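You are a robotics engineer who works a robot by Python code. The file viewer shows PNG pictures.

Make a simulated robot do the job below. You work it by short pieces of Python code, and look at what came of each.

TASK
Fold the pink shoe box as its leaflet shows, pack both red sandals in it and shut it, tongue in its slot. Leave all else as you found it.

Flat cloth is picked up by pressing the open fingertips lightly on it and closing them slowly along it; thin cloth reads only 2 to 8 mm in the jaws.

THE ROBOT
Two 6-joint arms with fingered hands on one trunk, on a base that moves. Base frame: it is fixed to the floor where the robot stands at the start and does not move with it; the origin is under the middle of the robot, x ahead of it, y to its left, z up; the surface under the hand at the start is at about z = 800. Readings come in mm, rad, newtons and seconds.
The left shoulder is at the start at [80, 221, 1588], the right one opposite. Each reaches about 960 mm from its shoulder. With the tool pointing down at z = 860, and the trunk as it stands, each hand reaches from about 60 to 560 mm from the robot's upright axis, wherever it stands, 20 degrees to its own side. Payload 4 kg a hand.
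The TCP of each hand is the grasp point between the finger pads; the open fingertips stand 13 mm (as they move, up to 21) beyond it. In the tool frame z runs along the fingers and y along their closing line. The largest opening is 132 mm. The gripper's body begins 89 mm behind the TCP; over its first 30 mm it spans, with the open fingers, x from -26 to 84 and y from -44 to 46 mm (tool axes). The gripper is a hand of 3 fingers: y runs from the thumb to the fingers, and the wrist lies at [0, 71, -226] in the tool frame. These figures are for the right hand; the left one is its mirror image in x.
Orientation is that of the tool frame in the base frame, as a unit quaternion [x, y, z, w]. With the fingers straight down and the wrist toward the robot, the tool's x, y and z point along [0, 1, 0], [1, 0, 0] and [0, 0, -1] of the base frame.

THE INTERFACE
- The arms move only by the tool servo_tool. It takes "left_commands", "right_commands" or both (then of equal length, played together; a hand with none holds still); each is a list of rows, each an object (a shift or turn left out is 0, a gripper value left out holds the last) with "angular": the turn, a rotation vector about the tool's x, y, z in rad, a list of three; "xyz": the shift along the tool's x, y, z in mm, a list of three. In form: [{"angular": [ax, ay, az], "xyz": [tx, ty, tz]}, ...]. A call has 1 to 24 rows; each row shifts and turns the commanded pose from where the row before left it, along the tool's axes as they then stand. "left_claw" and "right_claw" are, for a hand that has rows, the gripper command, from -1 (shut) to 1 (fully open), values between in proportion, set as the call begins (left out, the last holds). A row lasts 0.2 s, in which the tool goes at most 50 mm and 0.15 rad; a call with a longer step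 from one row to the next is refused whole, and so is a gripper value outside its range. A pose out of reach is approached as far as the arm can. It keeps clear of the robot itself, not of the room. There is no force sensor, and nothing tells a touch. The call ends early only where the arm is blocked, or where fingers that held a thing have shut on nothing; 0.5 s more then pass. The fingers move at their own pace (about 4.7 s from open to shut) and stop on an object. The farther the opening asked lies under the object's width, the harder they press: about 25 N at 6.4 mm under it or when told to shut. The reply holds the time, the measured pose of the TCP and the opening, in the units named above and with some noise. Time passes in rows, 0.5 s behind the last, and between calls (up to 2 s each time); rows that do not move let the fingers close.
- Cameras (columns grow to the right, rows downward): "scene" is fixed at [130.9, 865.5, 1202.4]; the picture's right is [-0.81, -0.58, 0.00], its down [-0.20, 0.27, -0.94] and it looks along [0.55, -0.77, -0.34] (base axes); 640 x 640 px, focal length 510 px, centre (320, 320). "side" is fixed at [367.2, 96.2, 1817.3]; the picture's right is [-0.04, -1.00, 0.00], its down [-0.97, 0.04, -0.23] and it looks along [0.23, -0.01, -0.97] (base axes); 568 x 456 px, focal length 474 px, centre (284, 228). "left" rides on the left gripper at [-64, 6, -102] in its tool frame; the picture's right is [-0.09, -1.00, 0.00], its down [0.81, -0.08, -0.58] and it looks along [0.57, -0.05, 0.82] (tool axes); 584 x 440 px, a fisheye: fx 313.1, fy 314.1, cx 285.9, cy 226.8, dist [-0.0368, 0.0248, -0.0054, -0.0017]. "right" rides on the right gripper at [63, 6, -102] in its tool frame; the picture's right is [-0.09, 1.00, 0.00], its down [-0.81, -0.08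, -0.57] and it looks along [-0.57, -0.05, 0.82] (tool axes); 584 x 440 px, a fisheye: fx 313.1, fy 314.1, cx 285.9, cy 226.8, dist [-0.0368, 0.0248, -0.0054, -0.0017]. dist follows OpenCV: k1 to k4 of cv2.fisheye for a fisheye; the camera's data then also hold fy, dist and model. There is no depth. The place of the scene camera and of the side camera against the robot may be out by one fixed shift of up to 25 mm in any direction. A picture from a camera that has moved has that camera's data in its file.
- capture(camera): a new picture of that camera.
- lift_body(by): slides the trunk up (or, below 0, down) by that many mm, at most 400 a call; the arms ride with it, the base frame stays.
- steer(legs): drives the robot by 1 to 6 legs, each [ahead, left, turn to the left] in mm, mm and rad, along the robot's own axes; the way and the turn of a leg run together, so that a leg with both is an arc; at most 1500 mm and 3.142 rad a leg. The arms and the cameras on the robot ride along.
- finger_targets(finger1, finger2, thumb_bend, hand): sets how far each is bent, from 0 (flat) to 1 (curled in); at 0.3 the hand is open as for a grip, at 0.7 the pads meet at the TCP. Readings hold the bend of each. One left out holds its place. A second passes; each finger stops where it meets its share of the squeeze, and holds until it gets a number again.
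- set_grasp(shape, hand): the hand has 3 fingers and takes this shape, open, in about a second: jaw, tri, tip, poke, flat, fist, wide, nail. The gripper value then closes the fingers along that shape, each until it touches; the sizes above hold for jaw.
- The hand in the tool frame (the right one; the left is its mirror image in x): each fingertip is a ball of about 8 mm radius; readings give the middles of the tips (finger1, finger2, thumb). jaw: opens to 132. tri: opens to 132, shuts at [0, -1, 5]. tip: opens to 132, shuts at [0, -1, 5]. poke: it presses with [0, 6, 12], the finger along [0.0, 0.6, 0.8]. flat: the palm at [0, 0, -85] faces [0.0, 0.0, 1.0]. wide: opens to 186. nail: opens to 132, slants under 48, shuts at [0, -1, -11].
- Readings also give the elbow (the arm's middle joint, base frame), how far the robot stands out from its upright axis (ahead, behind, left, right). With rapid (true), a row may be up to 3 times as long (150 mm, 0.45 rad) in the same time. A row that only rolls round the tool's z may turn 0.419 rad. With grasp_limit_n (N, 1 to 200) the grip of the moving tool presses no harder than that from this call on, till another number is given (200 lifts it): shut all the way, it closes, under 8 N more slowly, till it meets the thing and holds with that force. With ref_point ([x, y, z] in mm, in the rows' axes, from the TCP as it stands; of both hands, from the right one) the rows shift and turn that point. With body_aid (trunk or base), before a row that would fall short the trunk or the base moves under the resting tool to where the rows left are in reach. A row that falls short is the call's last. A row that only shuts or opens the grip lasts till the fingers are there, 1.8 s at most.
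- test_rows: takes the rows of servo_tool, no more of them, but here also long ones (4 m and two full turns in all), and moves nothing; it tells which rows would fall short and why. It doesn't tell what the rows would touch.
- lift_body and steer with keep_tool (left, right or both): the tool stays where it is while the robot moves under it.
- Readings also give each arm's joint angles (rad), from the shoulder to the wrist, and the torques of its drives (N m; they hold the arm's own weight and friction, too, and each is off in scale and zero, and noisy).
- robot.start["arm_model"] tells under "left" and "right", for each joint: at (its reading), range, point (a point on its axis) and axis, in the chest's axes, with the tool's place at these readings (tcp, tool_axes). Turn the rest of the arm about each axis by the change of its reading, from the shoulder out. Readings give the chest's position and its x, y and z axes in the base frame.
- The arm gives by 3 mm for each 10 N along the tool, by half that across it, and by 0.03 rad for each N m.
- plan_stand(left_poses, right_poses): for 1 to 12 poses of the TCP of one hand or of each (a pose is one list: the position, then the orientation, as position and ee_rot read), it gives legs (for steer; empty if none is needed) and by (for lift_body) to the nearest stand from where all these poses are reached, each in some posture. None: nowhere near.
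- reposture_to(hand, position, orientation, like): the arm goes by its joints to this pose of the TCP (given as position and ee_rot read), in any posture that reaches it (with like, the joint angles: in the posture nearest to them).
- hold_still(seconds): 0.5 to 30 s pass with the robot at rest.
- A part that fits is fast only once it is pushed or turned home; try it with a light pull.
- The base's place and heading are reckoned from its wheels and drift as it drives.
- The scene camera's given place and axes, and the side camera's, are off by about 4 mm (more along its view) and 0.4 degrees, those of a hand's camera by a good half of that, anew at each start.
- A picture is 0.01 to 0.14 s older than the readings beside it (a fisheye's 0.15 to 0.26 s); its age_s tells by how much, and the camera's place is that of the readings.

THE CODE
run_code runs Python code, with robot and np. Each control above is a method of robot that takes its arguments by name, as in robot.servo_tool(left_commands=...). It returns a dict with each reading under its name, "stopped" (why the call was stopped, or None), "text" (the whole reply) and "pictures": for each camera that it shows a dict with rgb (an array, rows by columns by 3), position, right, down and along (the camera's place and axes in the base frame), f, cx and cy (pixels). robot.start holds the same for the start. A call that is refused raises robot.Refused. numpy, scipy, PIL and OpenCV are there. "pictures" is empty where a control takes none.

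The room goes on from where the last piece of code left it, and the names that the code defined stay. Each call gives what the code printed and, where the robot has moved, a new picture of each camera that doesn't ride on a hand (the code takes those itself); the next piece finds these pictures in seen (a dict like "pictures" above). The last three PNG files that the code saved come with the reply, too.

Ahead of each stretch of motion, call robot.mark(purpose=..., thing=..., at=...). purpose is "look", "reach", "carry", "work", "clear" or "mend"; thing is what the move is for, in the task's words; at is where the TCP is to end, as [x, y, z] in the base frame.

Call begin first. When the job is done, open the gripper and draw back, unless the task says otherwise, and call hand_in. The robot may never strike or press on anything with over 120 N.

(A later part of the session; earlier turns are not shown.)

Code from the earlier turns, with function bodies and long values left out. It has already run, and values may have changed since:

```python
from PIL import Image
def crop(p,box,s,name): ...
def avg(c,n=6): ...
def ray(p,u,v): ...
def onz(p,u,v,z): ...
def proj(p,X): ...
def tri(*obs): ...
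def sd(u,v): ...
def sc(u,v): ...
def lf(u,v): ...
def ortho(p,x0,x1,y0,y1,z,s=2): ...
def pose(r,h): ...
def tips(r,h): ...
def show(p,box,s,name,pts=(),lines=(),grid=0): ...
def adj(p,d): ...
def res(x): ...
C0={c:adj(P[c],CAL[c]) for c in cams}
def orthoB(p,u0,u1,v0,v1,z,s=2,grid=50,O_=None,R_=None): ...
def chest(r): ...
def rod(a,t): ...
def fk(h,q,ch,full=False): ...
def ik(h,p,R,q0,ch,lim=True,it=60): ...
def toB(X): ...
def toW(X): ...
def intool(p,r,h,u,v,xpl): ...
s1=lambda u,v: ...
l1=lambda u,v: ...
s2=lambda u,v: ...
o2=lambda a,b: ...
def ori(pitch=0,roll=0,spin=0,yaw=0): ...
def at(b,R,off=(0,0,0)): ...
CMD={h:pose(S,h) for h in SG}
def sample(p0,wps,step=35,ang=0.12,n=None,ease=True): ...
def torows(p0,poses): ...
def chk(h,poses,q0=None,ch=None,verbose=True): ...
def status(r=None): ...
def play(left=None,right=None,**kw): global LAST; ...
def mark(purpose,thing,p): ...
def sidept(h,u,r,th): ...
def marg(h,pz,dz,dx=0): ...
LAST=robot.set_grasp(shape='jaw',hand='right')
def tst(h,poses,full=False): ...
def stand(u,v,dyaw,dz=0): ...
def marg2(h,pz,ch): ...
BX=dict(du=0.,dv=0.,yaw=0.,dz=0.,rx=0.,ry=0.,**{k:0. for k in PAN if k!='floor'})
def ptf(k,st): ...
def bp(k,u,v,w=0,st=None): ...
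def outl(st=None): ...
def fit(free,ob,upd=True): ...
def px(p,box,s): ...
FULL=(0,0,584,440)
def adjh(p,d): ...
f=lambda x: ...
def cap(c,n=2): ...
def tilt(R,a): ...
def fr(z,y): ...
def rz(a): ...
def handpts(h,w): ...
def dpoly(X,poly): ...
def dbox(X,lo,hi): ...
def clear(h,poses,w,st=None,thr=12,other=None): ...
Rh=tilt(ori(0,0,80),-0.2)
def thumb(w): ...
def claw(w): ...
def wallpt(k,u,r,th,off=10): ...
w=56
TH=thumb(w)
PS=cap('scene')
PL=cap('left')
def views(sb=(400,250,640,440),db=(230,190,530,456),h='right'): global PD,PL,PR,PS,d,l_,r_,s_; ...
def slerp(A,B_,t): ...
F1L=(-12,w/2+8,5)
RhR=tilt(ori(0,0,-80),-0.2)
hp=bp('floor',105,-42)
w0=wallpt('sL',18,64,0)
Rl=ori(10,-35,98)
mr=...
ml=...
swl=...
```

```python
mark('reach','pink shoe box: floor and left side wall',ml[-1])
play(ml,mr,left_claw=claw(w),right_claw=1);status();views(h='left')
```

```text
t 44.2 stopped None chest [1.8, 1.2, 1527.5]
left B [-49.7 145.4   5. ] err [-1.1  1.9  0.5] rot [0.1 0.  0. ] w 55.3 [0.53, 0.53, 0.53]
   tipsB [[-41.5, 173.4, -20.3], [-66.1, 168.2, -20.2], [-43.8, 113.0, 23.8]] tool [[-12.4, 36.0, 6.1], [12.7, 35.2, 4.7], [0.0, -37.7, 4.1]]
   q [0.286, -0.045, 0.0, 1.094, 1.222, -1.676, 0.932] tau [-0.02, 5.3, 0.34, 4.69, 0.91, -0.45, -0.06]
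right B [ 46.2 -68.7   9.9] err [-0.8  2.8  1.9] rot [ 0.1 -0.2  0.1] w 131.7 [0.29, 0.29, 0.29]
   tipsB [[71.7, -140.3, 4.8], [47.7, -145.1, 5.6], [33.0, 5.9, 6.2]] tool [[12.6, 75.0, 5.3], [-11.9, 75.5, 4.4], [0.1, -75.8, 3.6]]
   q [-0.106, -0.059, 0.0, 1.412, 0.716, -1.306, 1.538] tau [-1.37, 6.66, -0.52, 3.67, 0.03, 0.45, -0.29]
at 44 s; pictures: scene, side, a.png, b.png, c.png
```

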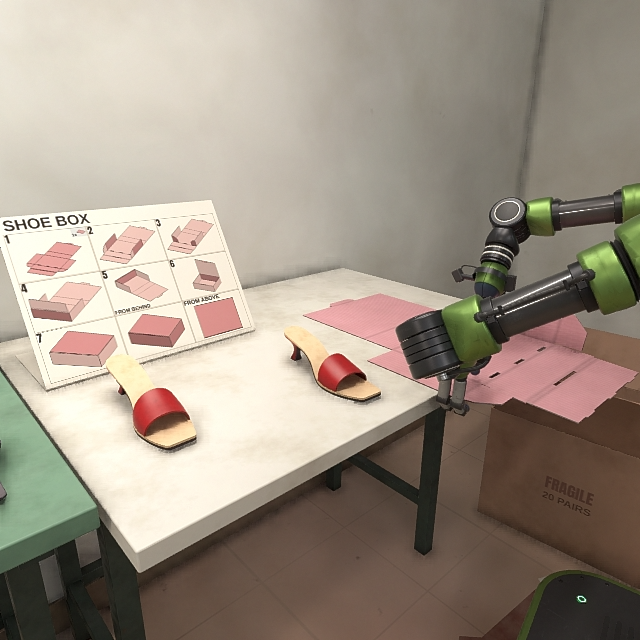

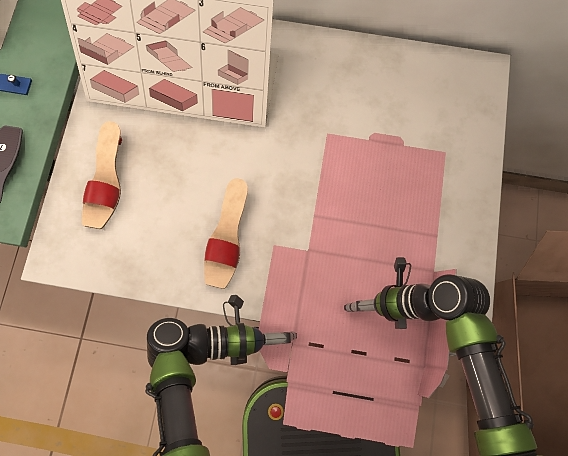

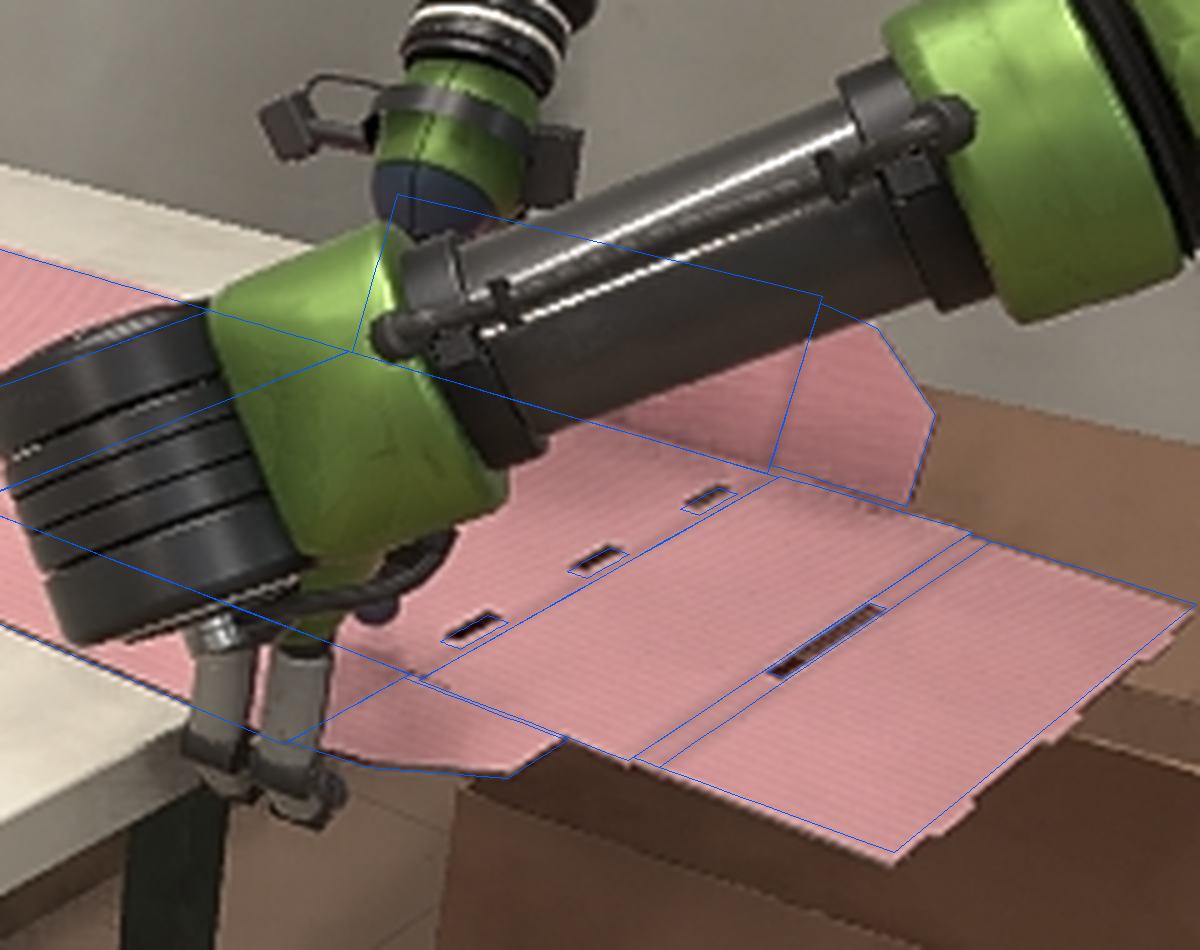

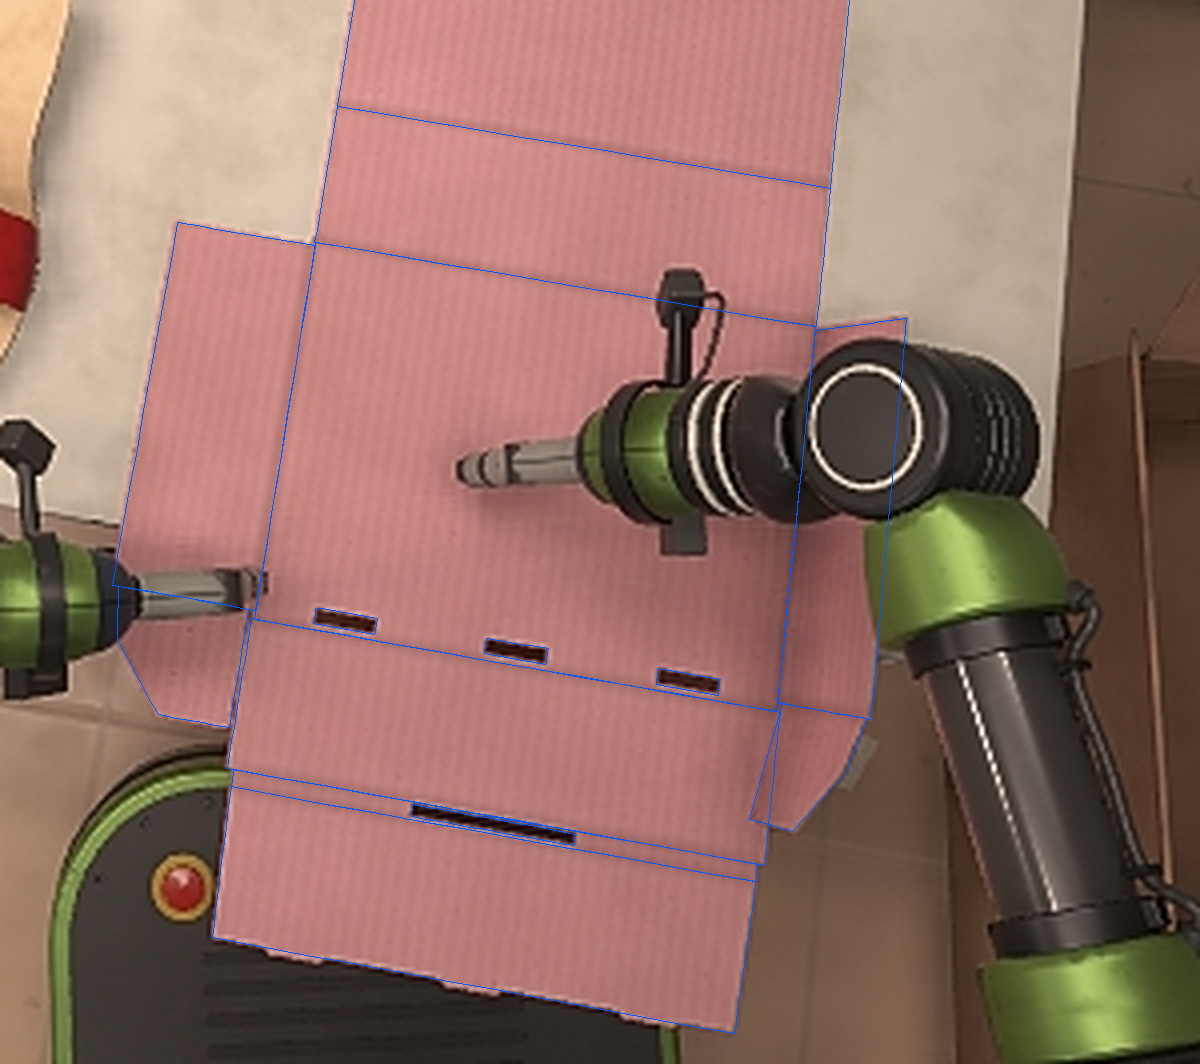

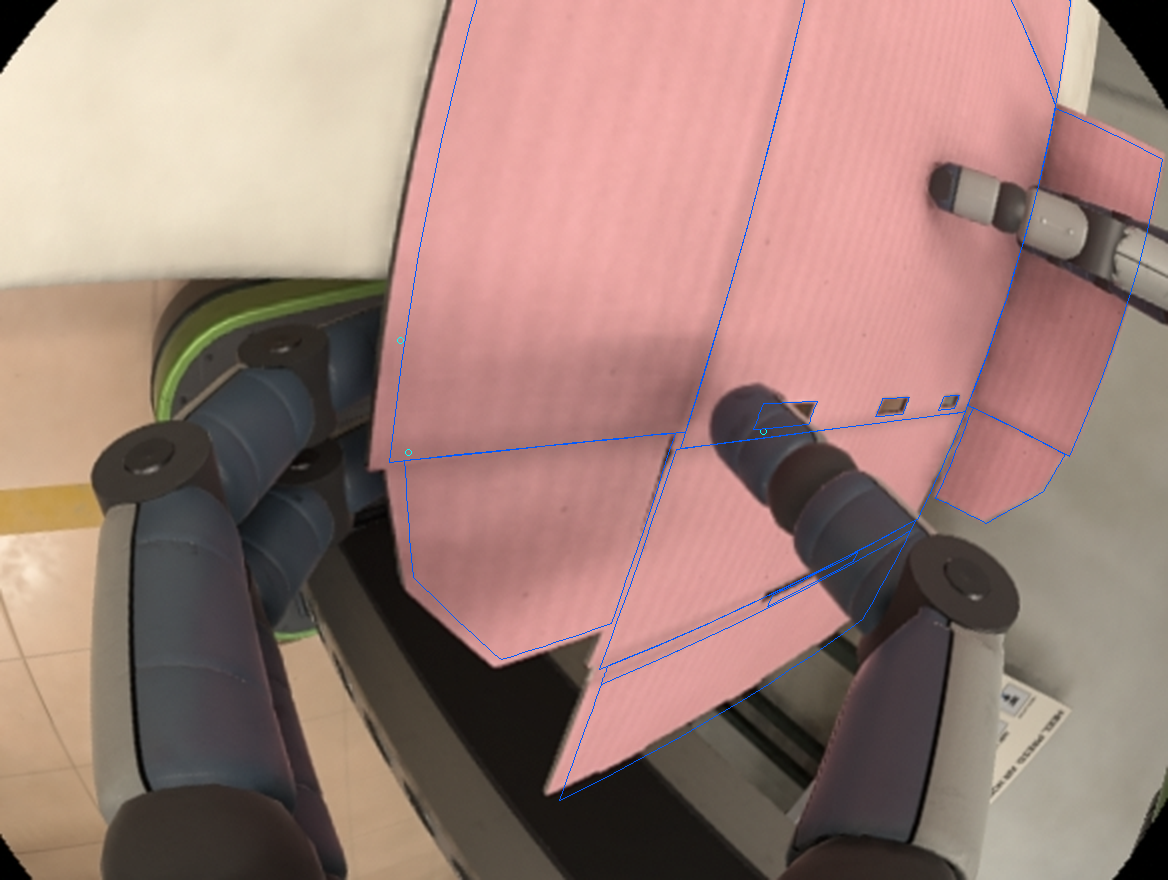

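```python
swl=sample(CMD['left'],[at(wallpt('sL',17+np.clip(t-15,0,75)/5,64-min(t,60)/30,t,9),Rl,F1L) for t in[0,15,30,45,60,75,90,105,120,129,136]],step=13)
st=dict(BX,sL=70.5)
def earpt(k,dd,r,al,off=10,st=None):
    s=1 if k=='eL' else -1
    return bp(k,1.5-dd,s*(135.5+r),-off,dict(st or BX,**{k:al}))
Re0=ori(10,-22,85)
e0=earpt('eL',47,22,-25,10,st)
ret=sample(swl[-1],[at(wallpt('sL',31,63,t,9),Rl,F1L) for t in(115,95,75)]+[at(bp('floor',-5,150,98),Rl,TH),at((e0[0],e0[1]+18,62),Re0,TH),at((e0[0],e0[1]+6,22),Re0,TH)],step=[18,18,18,28,28,22])
chk('left',swl+ret);t=tst('left',swl+ret);print(t);clear('left',ret[4:],56,st)
if 'every row' in t:
    mark('work','pink shoe box: fold the left side wall up',swl[-1])
    play(swl,[at((hp[0],hp[1],7),RhR)]);status();BX['sL']=138
    views(h='left')
```

```text
left n 26 err 0.0 21 min [-0.08 -0.2   1.12  0.94 -1.89  0.8 ] max [ 0.39 -0.05  1.53  1.36 -1.41  1.26] dq 0.1
every row is in reach
left {'sL': (4.9, 0, 'f22'), 'eL': (4.9, 0, 'f22')}
t 47.6 stopped None chest [0.5, 2.4, 1527.6]
left B [-34.1  43.2  74.3] err [-0.4  4.   0.9] rot [ 0.5  0.1 -0.2] w 55.8 [0.53, 0.54, 0.53]
   tipsB [[-26.6, 71.8, 50.2], [-49.0, 65.7, 49.2], [-28.3, 10.6, 92.8]] tool [[-11.8, 35.9, 4.9], [11.4, 34.6, 5.3], [0.0, -37.7, 4.1]]
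   q [-0.07, -0.201, 0.0, 1.487, 1.349, -1.424, 1.248] tau [-1.5, 1.62, -0.32, 3.6, 0.95, -0.45, 0.05]
right B [ 46.7 -68.6   9.8] err [-0.3  2.9  2.8] rot [ 0.  -0.3 -0.1] w 131.6 [0.3, 0.29, 0.3]
   tipsB [[70.1, -139.5, 5.2], [47.9, -145.0, 5.6], [33.8, 5.6, 5.7]] tool [[10.9, 73.9, 5.0], [-11.9, 75.5, 4.4], [0.0, -75.3, 3.8]]
   q [-0.106, -0.059, 0.0, 1.41, 0.717, -1.304, 1.538] tau [-1.36, 4.64, -0.56, 2.62, -0.3, 0.27, -0.2]
at 48 s; pictures: scene, side, a.png, b.png, c.png
```

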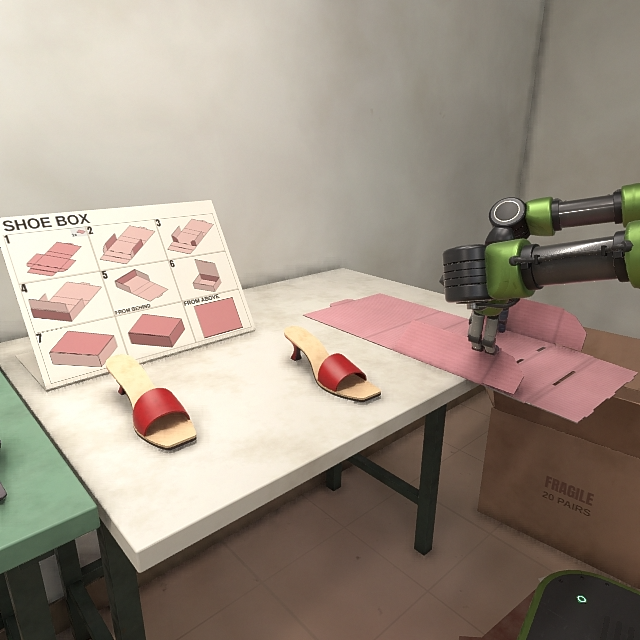

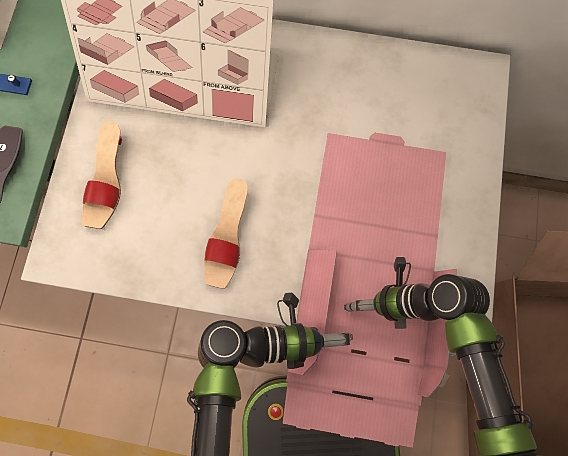

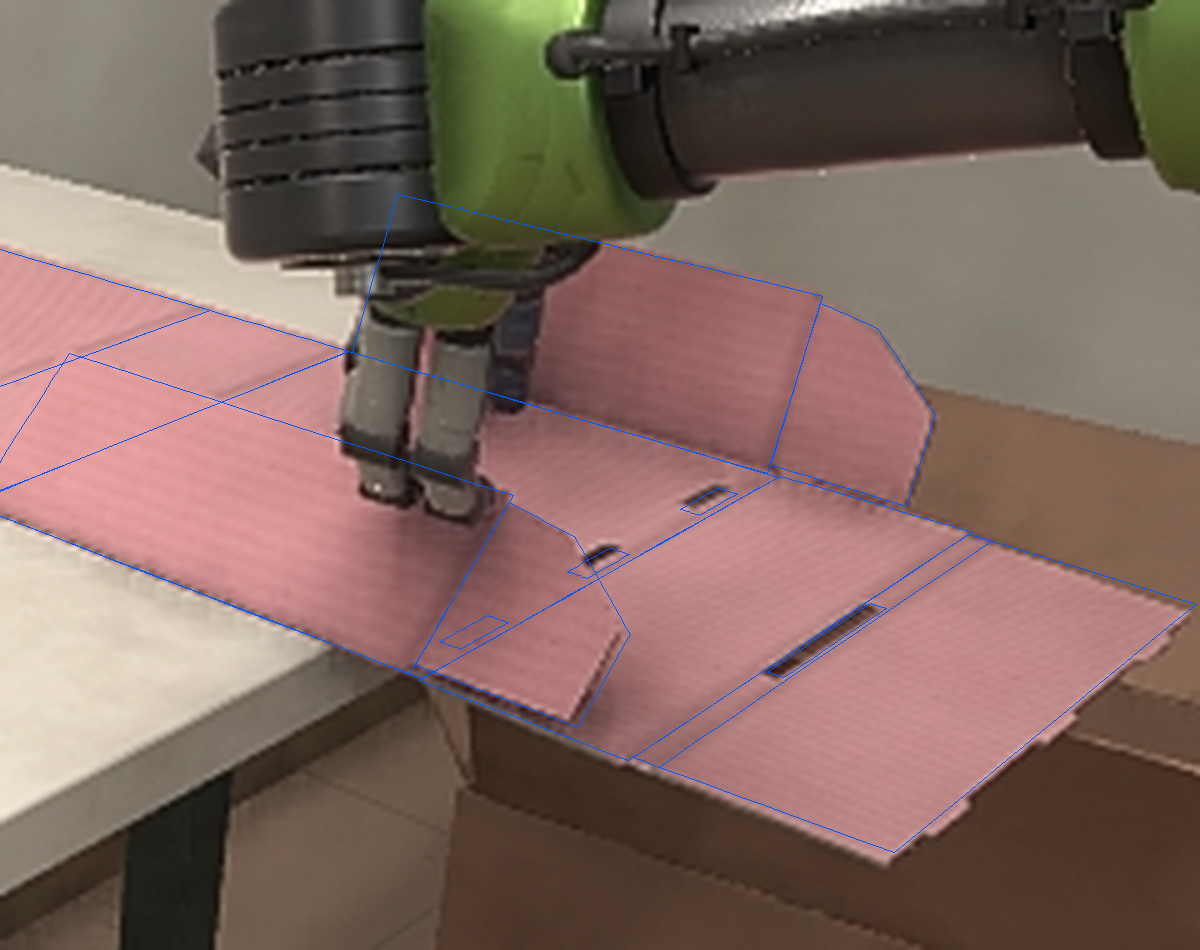

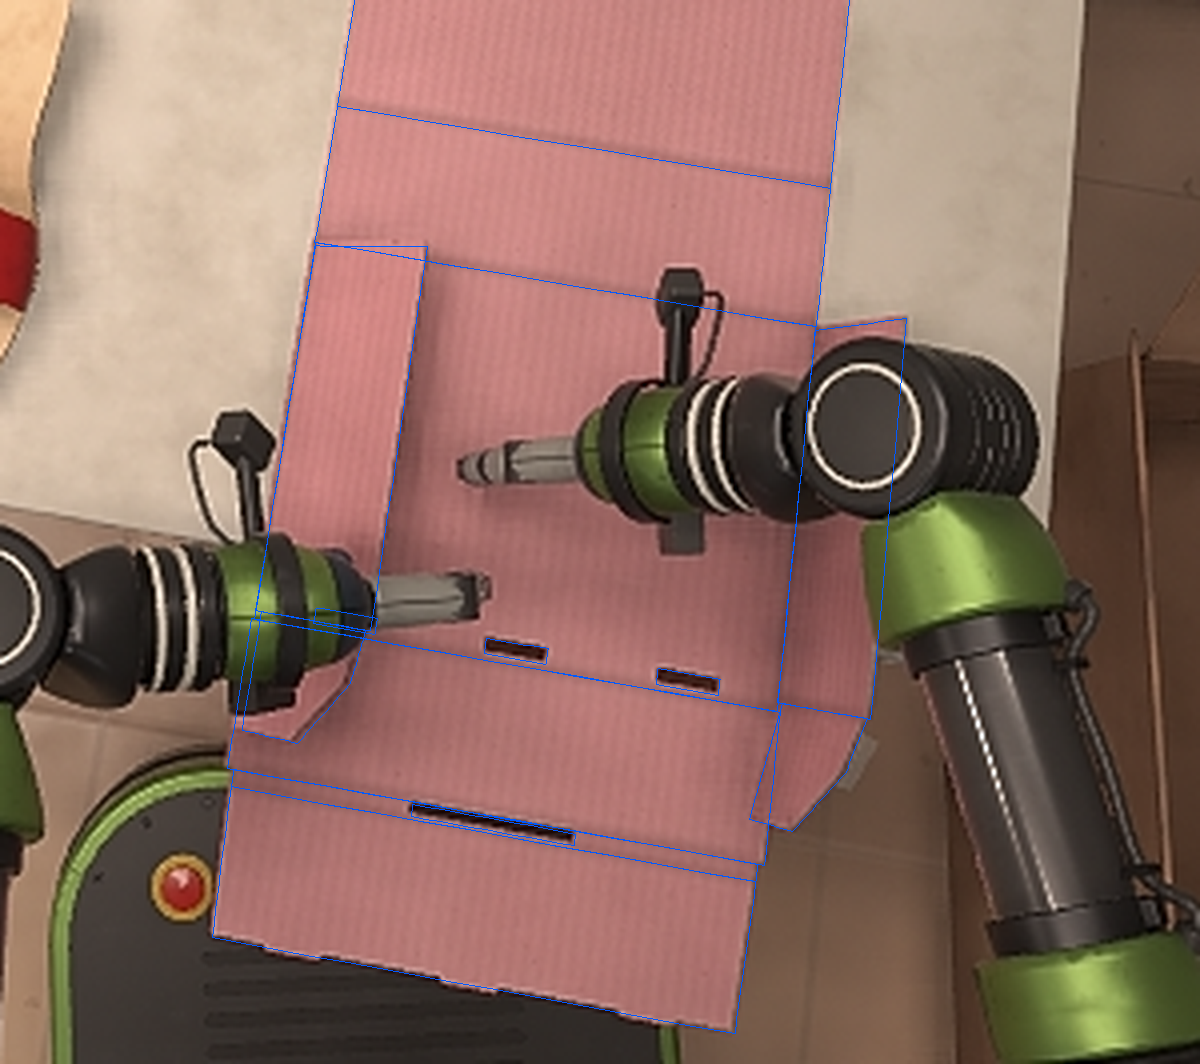

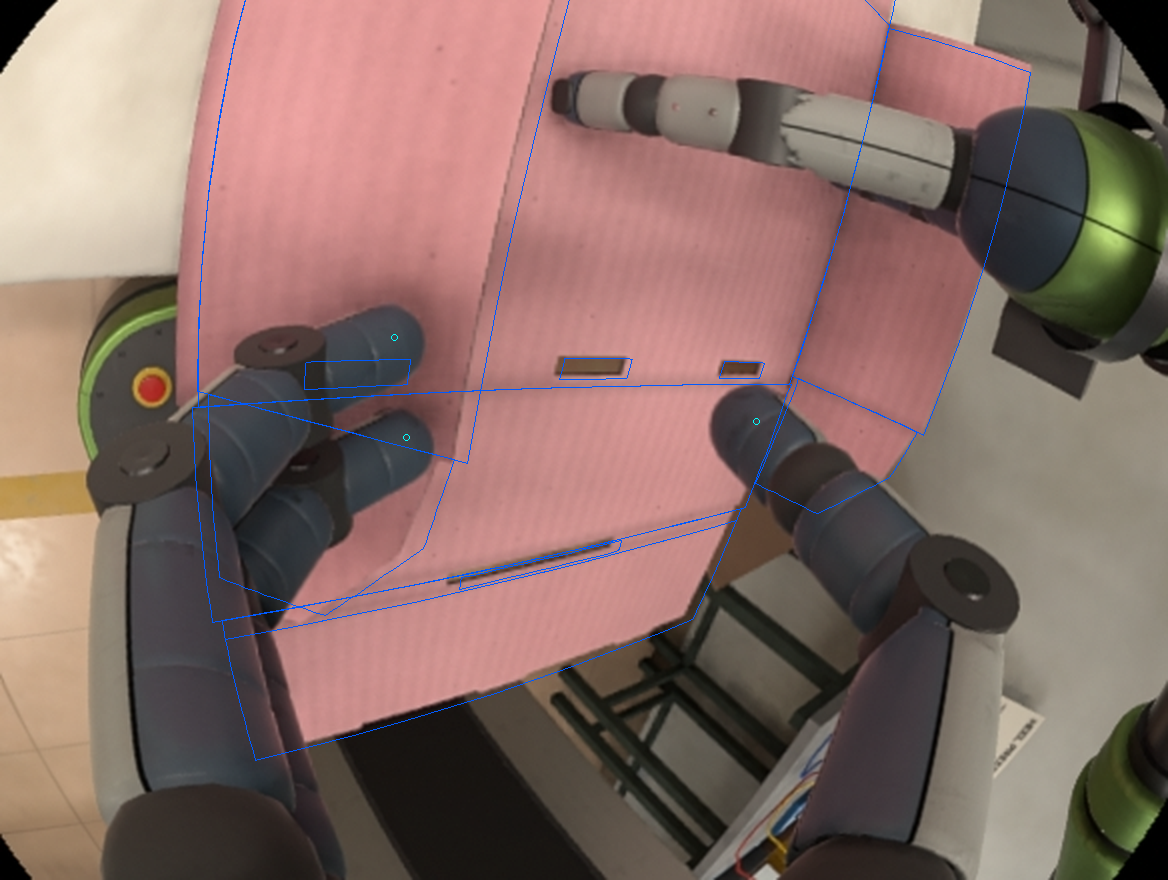

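```python
BX['sL']=70.5;BX['dv']=-29
Re1=ori(12,-3,82)
als=[0,20,40,60,80,100,115,128,137]
es=sample(ret[-1],[at(earpt('eL',47,22,a),slerp(Re0,Re1,a/100),TH) for a in als],step=11)
chk('left',ret+es);t=tst('left',ret+es);print(t)
clear('left',es,56,[dict(BX,eL=137)]*len(es),other=([CMD['right']],132));clear('left',es[-3:],56,dict(BX,eL=137,sL=62))
if 'every row' in t:
    mark('reach','pink shoe box: left ear',ret[-1])
    play(ret);status();views(h='left')
```

```text
left n 27 err 0.0002 26 min [-0.21 -0.3   1.38  0.76 -1.89  0.81] max [ 0.38 -0.16  1.66  1.35 -1.38  1.26] dq 0.1
every row is in reach
left {'sL': (10.1, 11, 'f12'), 'eL': (0.3, 14, 'th2'), 'f': (11.1, 3, 'th2')}
left {'sL': (2.0, 0, 'f11'), 'eL': (2.3, 2, 'th2')}
t 50.5 stopped None chest [-0.0, 0.1, 1526.1]
left B [-93.8 184.2  12.4] err [-1.4  1.7  0. ] rot [-0.1 -0.1  0.1] w 55.9 [0.53, 0.53, 0.53]
   tipsB [[-78.3, 215.6, -2.7], [-101.5, 215.0, -8.3], [-96.2, 147.7, 22.3]] tool [[-11.8, 35.9, 4.9], [12.0, 35.4, 6.1], [0.0, -37.7, 4.1]]
   q [0.351, -0.183, 0.0, 1.395, 0.932, -1.785, 0.799] tau [0.1, 3.2, -0.17, 4.29, 0.74, -0.33, -0.19]
right B [ 48.3 -69.   11.8] err [1.3 2.5 4.8] rot [ 0.2 -0.3 -0.1] w 131.8 [0.3, 0.3, 0.27]
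   tipsB [[71.7, -140.0, 7.0], [49.9, -143.6, 7.0], [35.4, 5.1, 7.9]] tool [[10.9, 73.9, 5.0], [-11.2, 73.7, 4.9], [0.0, -75.3, 3.8]]
   q [-0.106, -0.059, 0.0, 1.412, 0.716, -1.306, 1.538] tau [-0.91, 4.56, -0.42, 1.82, -0.18, 0.24, -0.23]
at 51 s; pictures: scene, side, a.png, b.png, c.png
```

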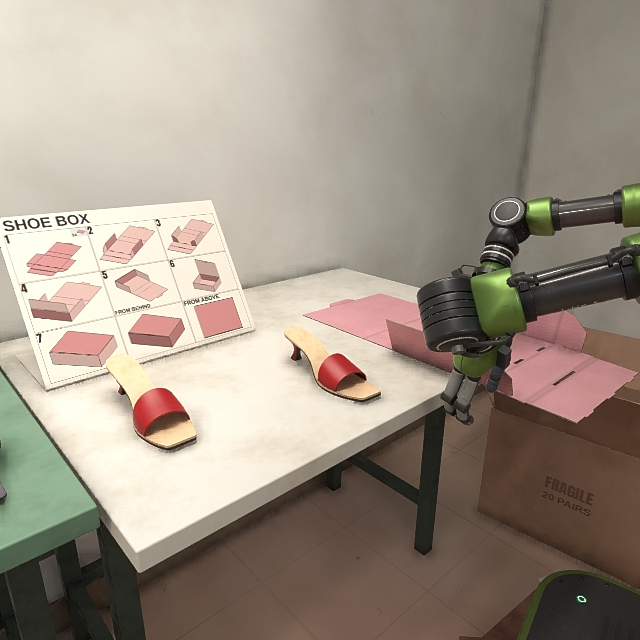

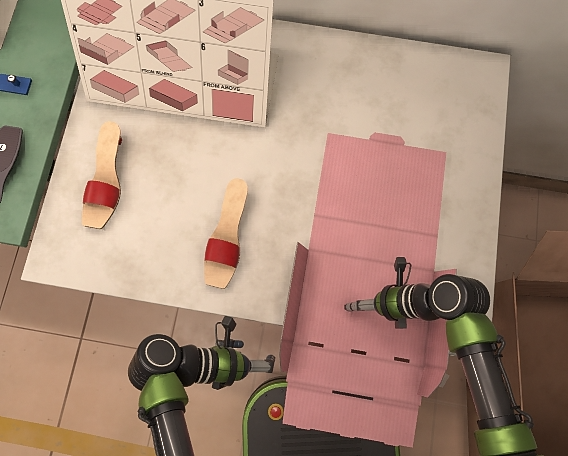

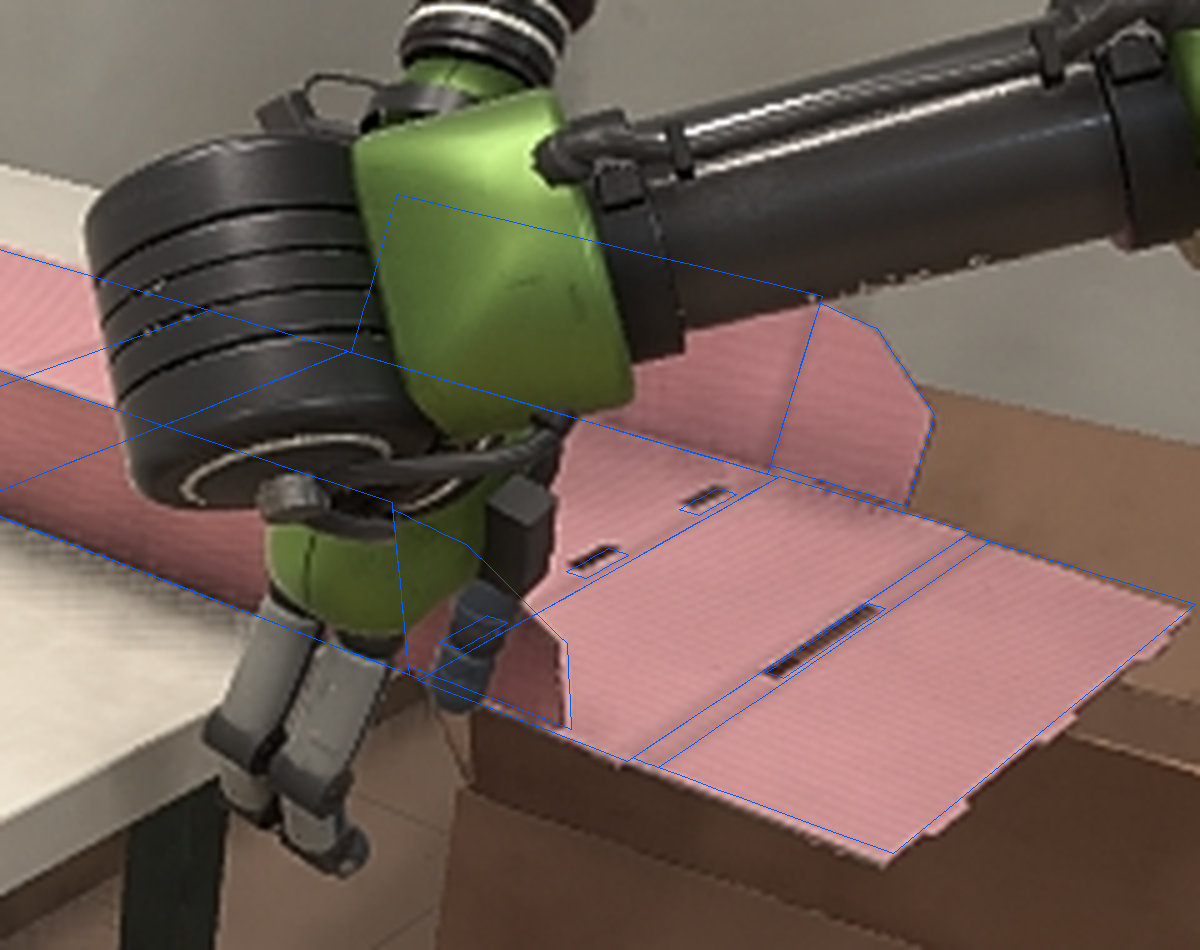

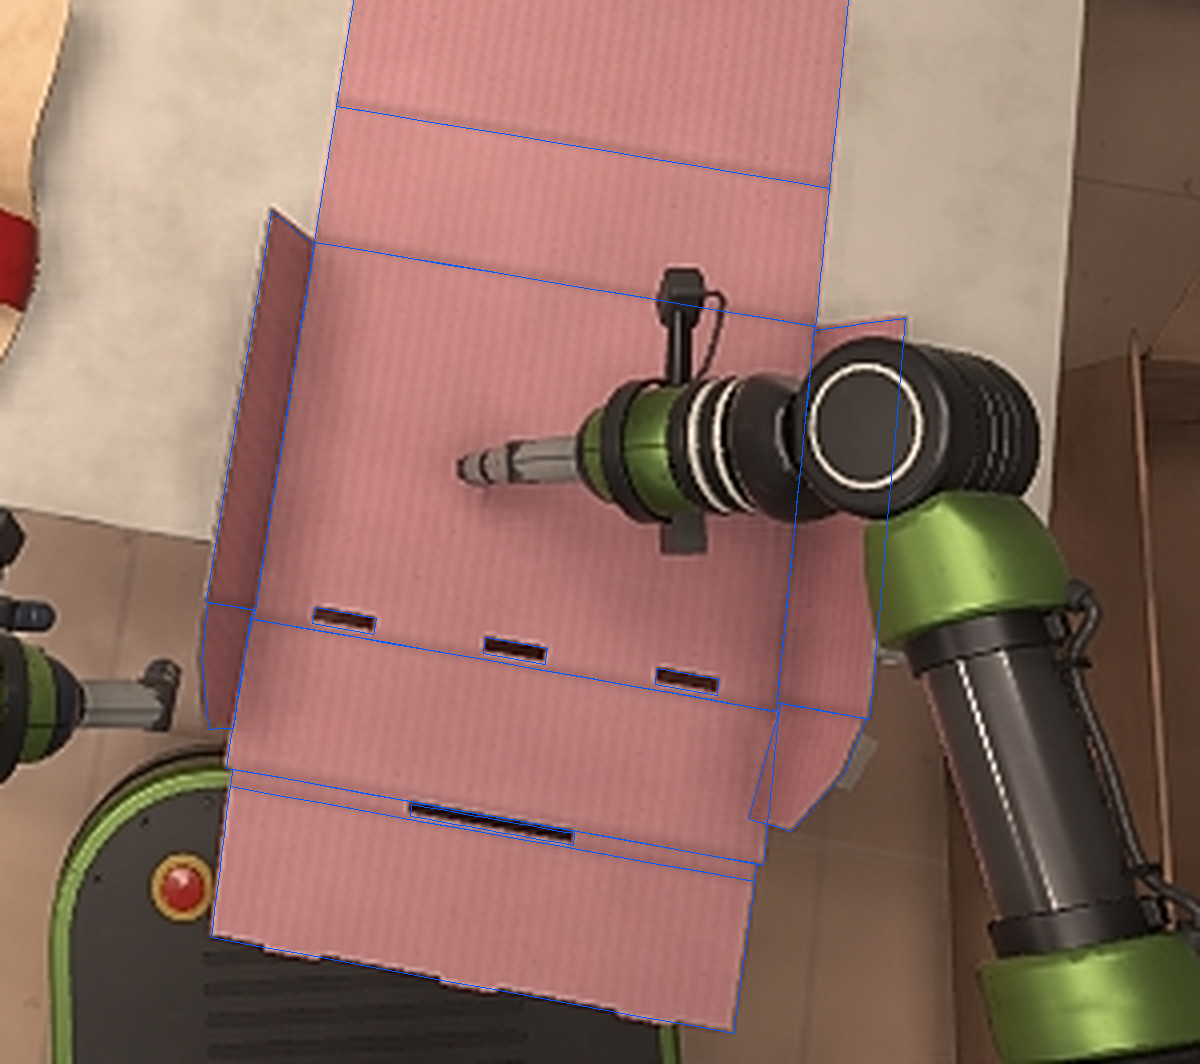

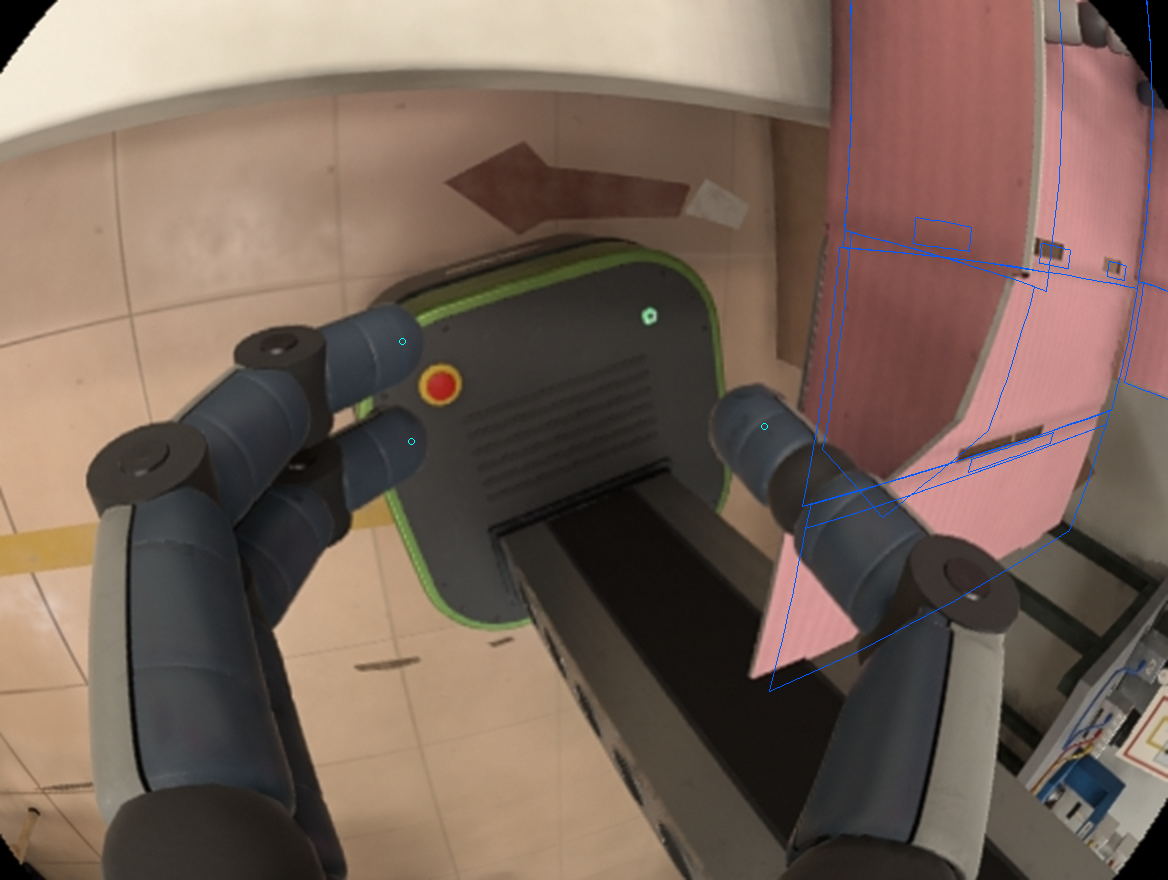

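```python
mark('work','pink shoe box: fold the left ear in',es[-1])
play(es);status();BX['eL']=137;views(h='left')
```

```text
t 54.1 stopped None chest [-0.2, 0.1, 1526.1]
left B [-25.2 115.1  37.3] err [-0.4  1.5  1. ] rot [-0.2  0.  -0.2] w 56.0 [0.53, 0.53, 0.53]
   tipsB [[-7.7, 148.8, 34.1], [-30.6, 151.4, 27.8], [-29.6, 77.5, 34.3]] tool [[-11.8, 35.9, 4.9], [12.0, 35.4, 6.1], [0.0, -37.7, 4.1]]
   q [-0.173, -0.187, 0.0, 1.592, 0.759, -1.41, 1.18] tau [0.2, 4.08, -0.1, 5.94, 0.4, 0.29, -0.14]
right B [ 48.3 -68.7  11.9] err [1.3 2.8 4.9] rot [ 0.  -0.3 -0.1] w 131.8 [0.3, 0.3, 0.3]
   tipsB [[72.7, -139.8, 6.8], [49.9, -143.3, 7.2], [35.5, 5.4, 7.8]] tool [[11.8, 74.2, 5.5], [-11.2, 73.7, 4.9], [0.0, -75.3, 3.8]]
   q [-0.108, -0.059, 0.0, 1.412, 0.716, -1.304, 1.539] tau [-1.41, 3.98, -0.48, 2.11, -0.73, 0.26, -0.13]
at 54 s; pictures: scene, side, a.png, b.png, c.png
```

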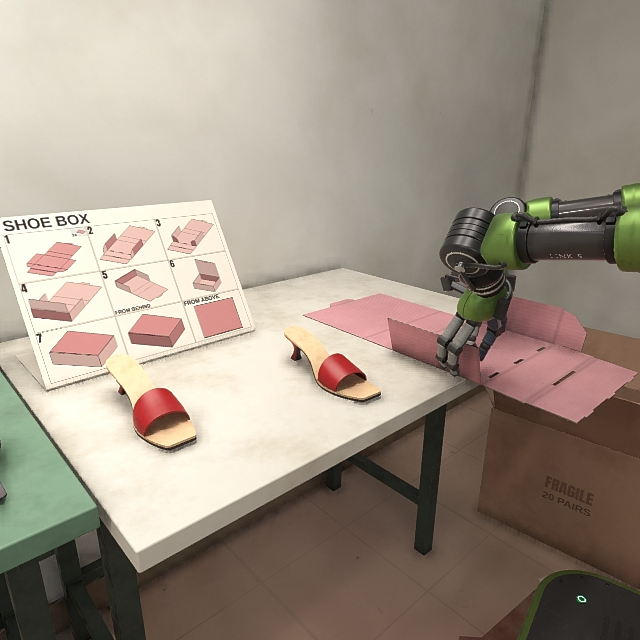

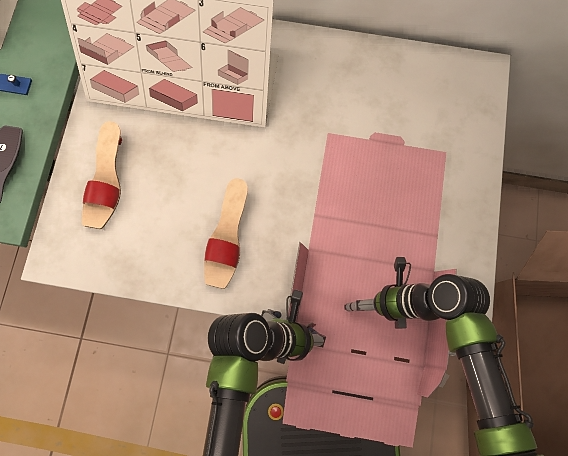

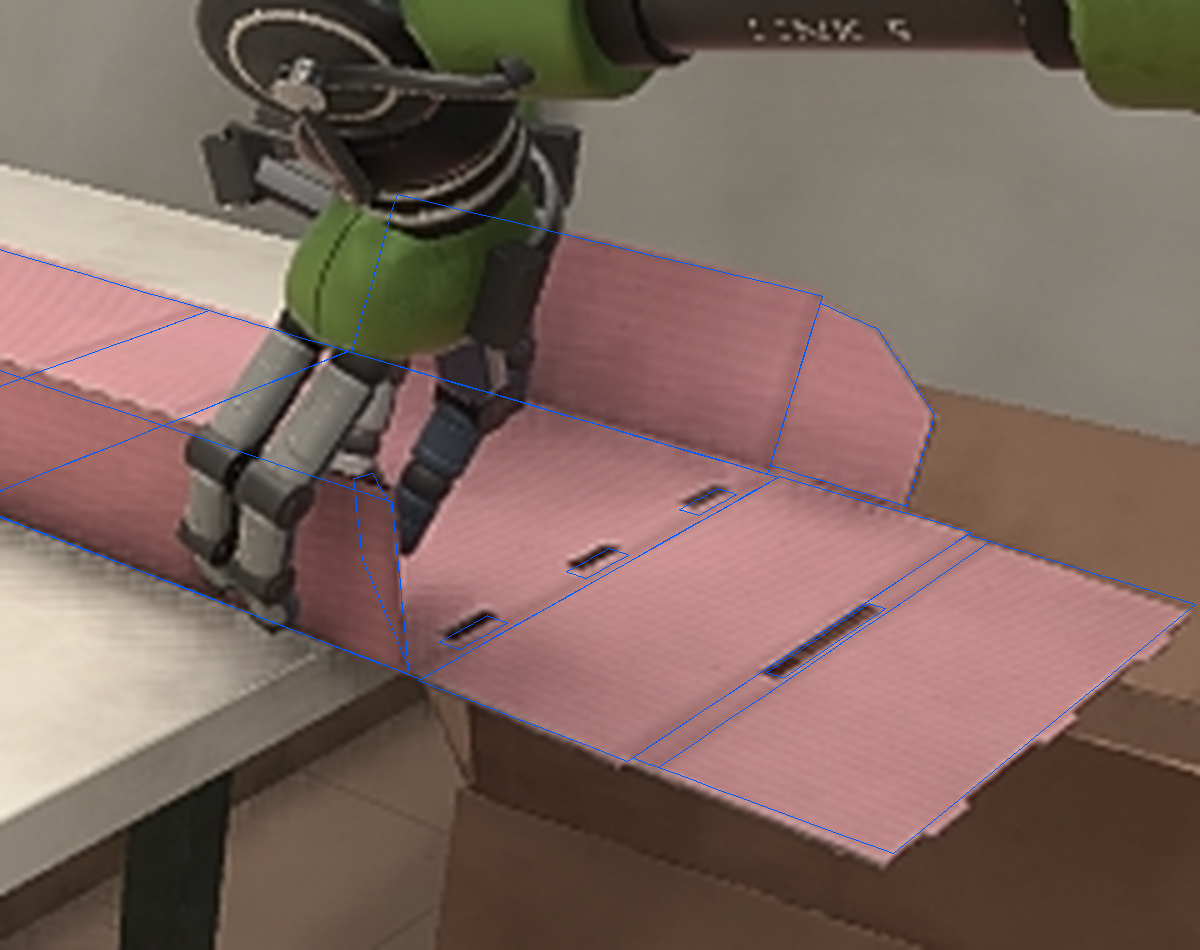

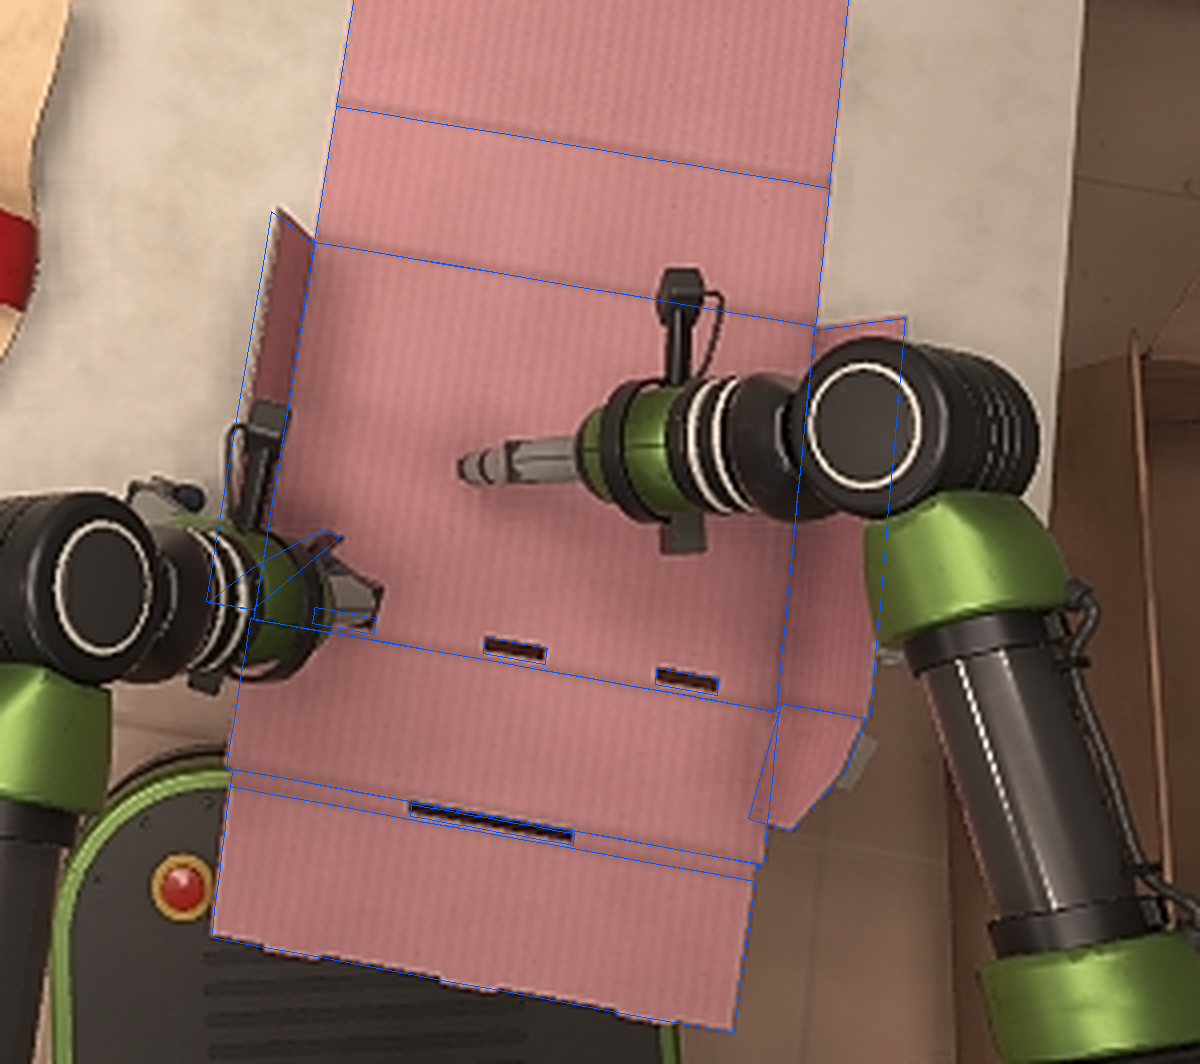

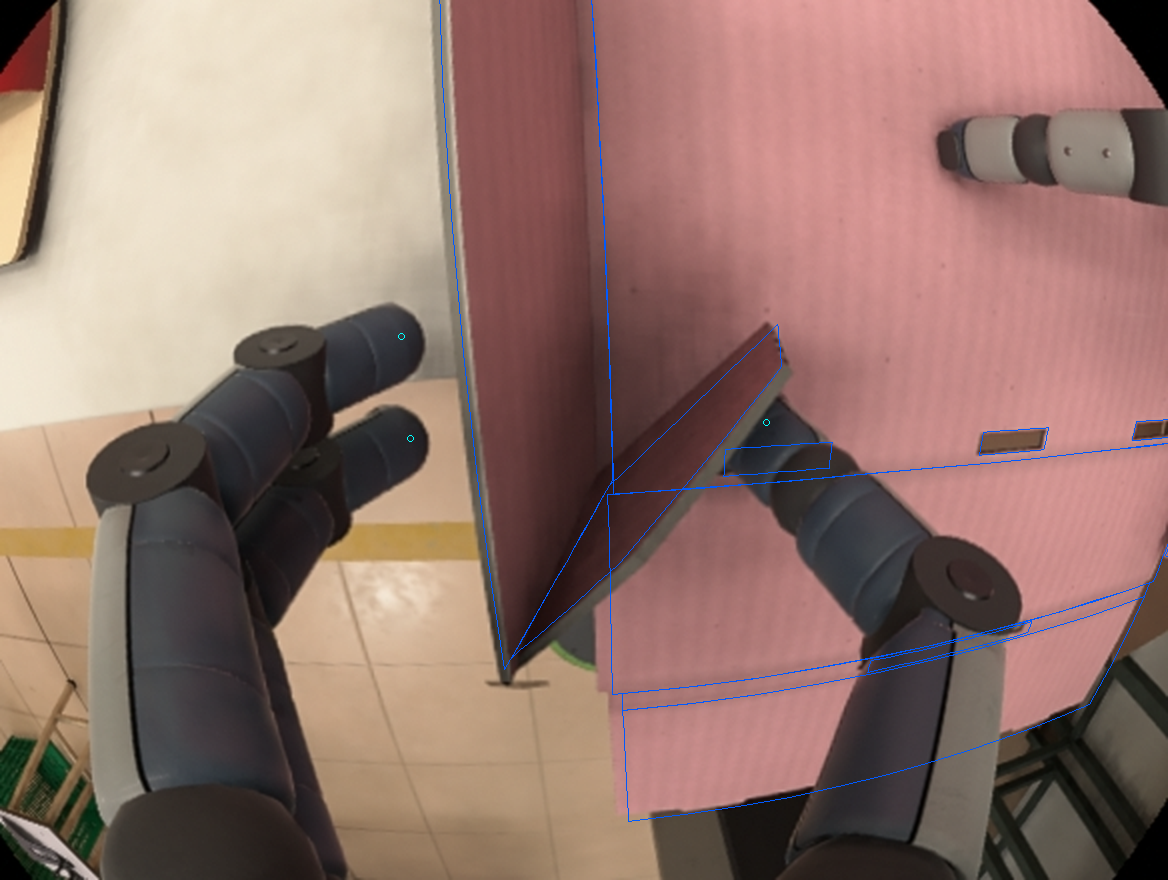

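```python
for uv in[(62,395),(45,430),(20,300),(5,280)]: print(onz(C0['right'],*uv,0))
print('leg',onz(PS,424,553,0),toB(onz(PS,424,553,0)))
for uv in[(1020,780),(1160,690),(985,740)]: print(onz(PL,uv[0]/2,uv[1]/2,0))
PR=cap('right')
a=ortho(PL,-1000,700,-1100,900,0,0.45);b=ortho(PR,-1000,700,-1100,900,0,0.45)
Image.fromarray(np.concatenate([a,b],1)).save('a.png')
show(PR,FULL,2,'b.png',[],outl())
```

```text
[-2522.4 -3171.      0. ]
[-6148.6 -6554.3     0. ]
[-1539.7 -1393.4     0. ]
[-1551.9 -1197.5     0. ]
leg [ 578.8 -309.4    0. ] [ 240.6 -226.7 -802.3]
[-1690.9 -1101.7     0. ]
[-1668.9 -1909.5     0. ]
[-1258.   -835.5     0. ]
at 54 s; pictures: a.png, b.png
```

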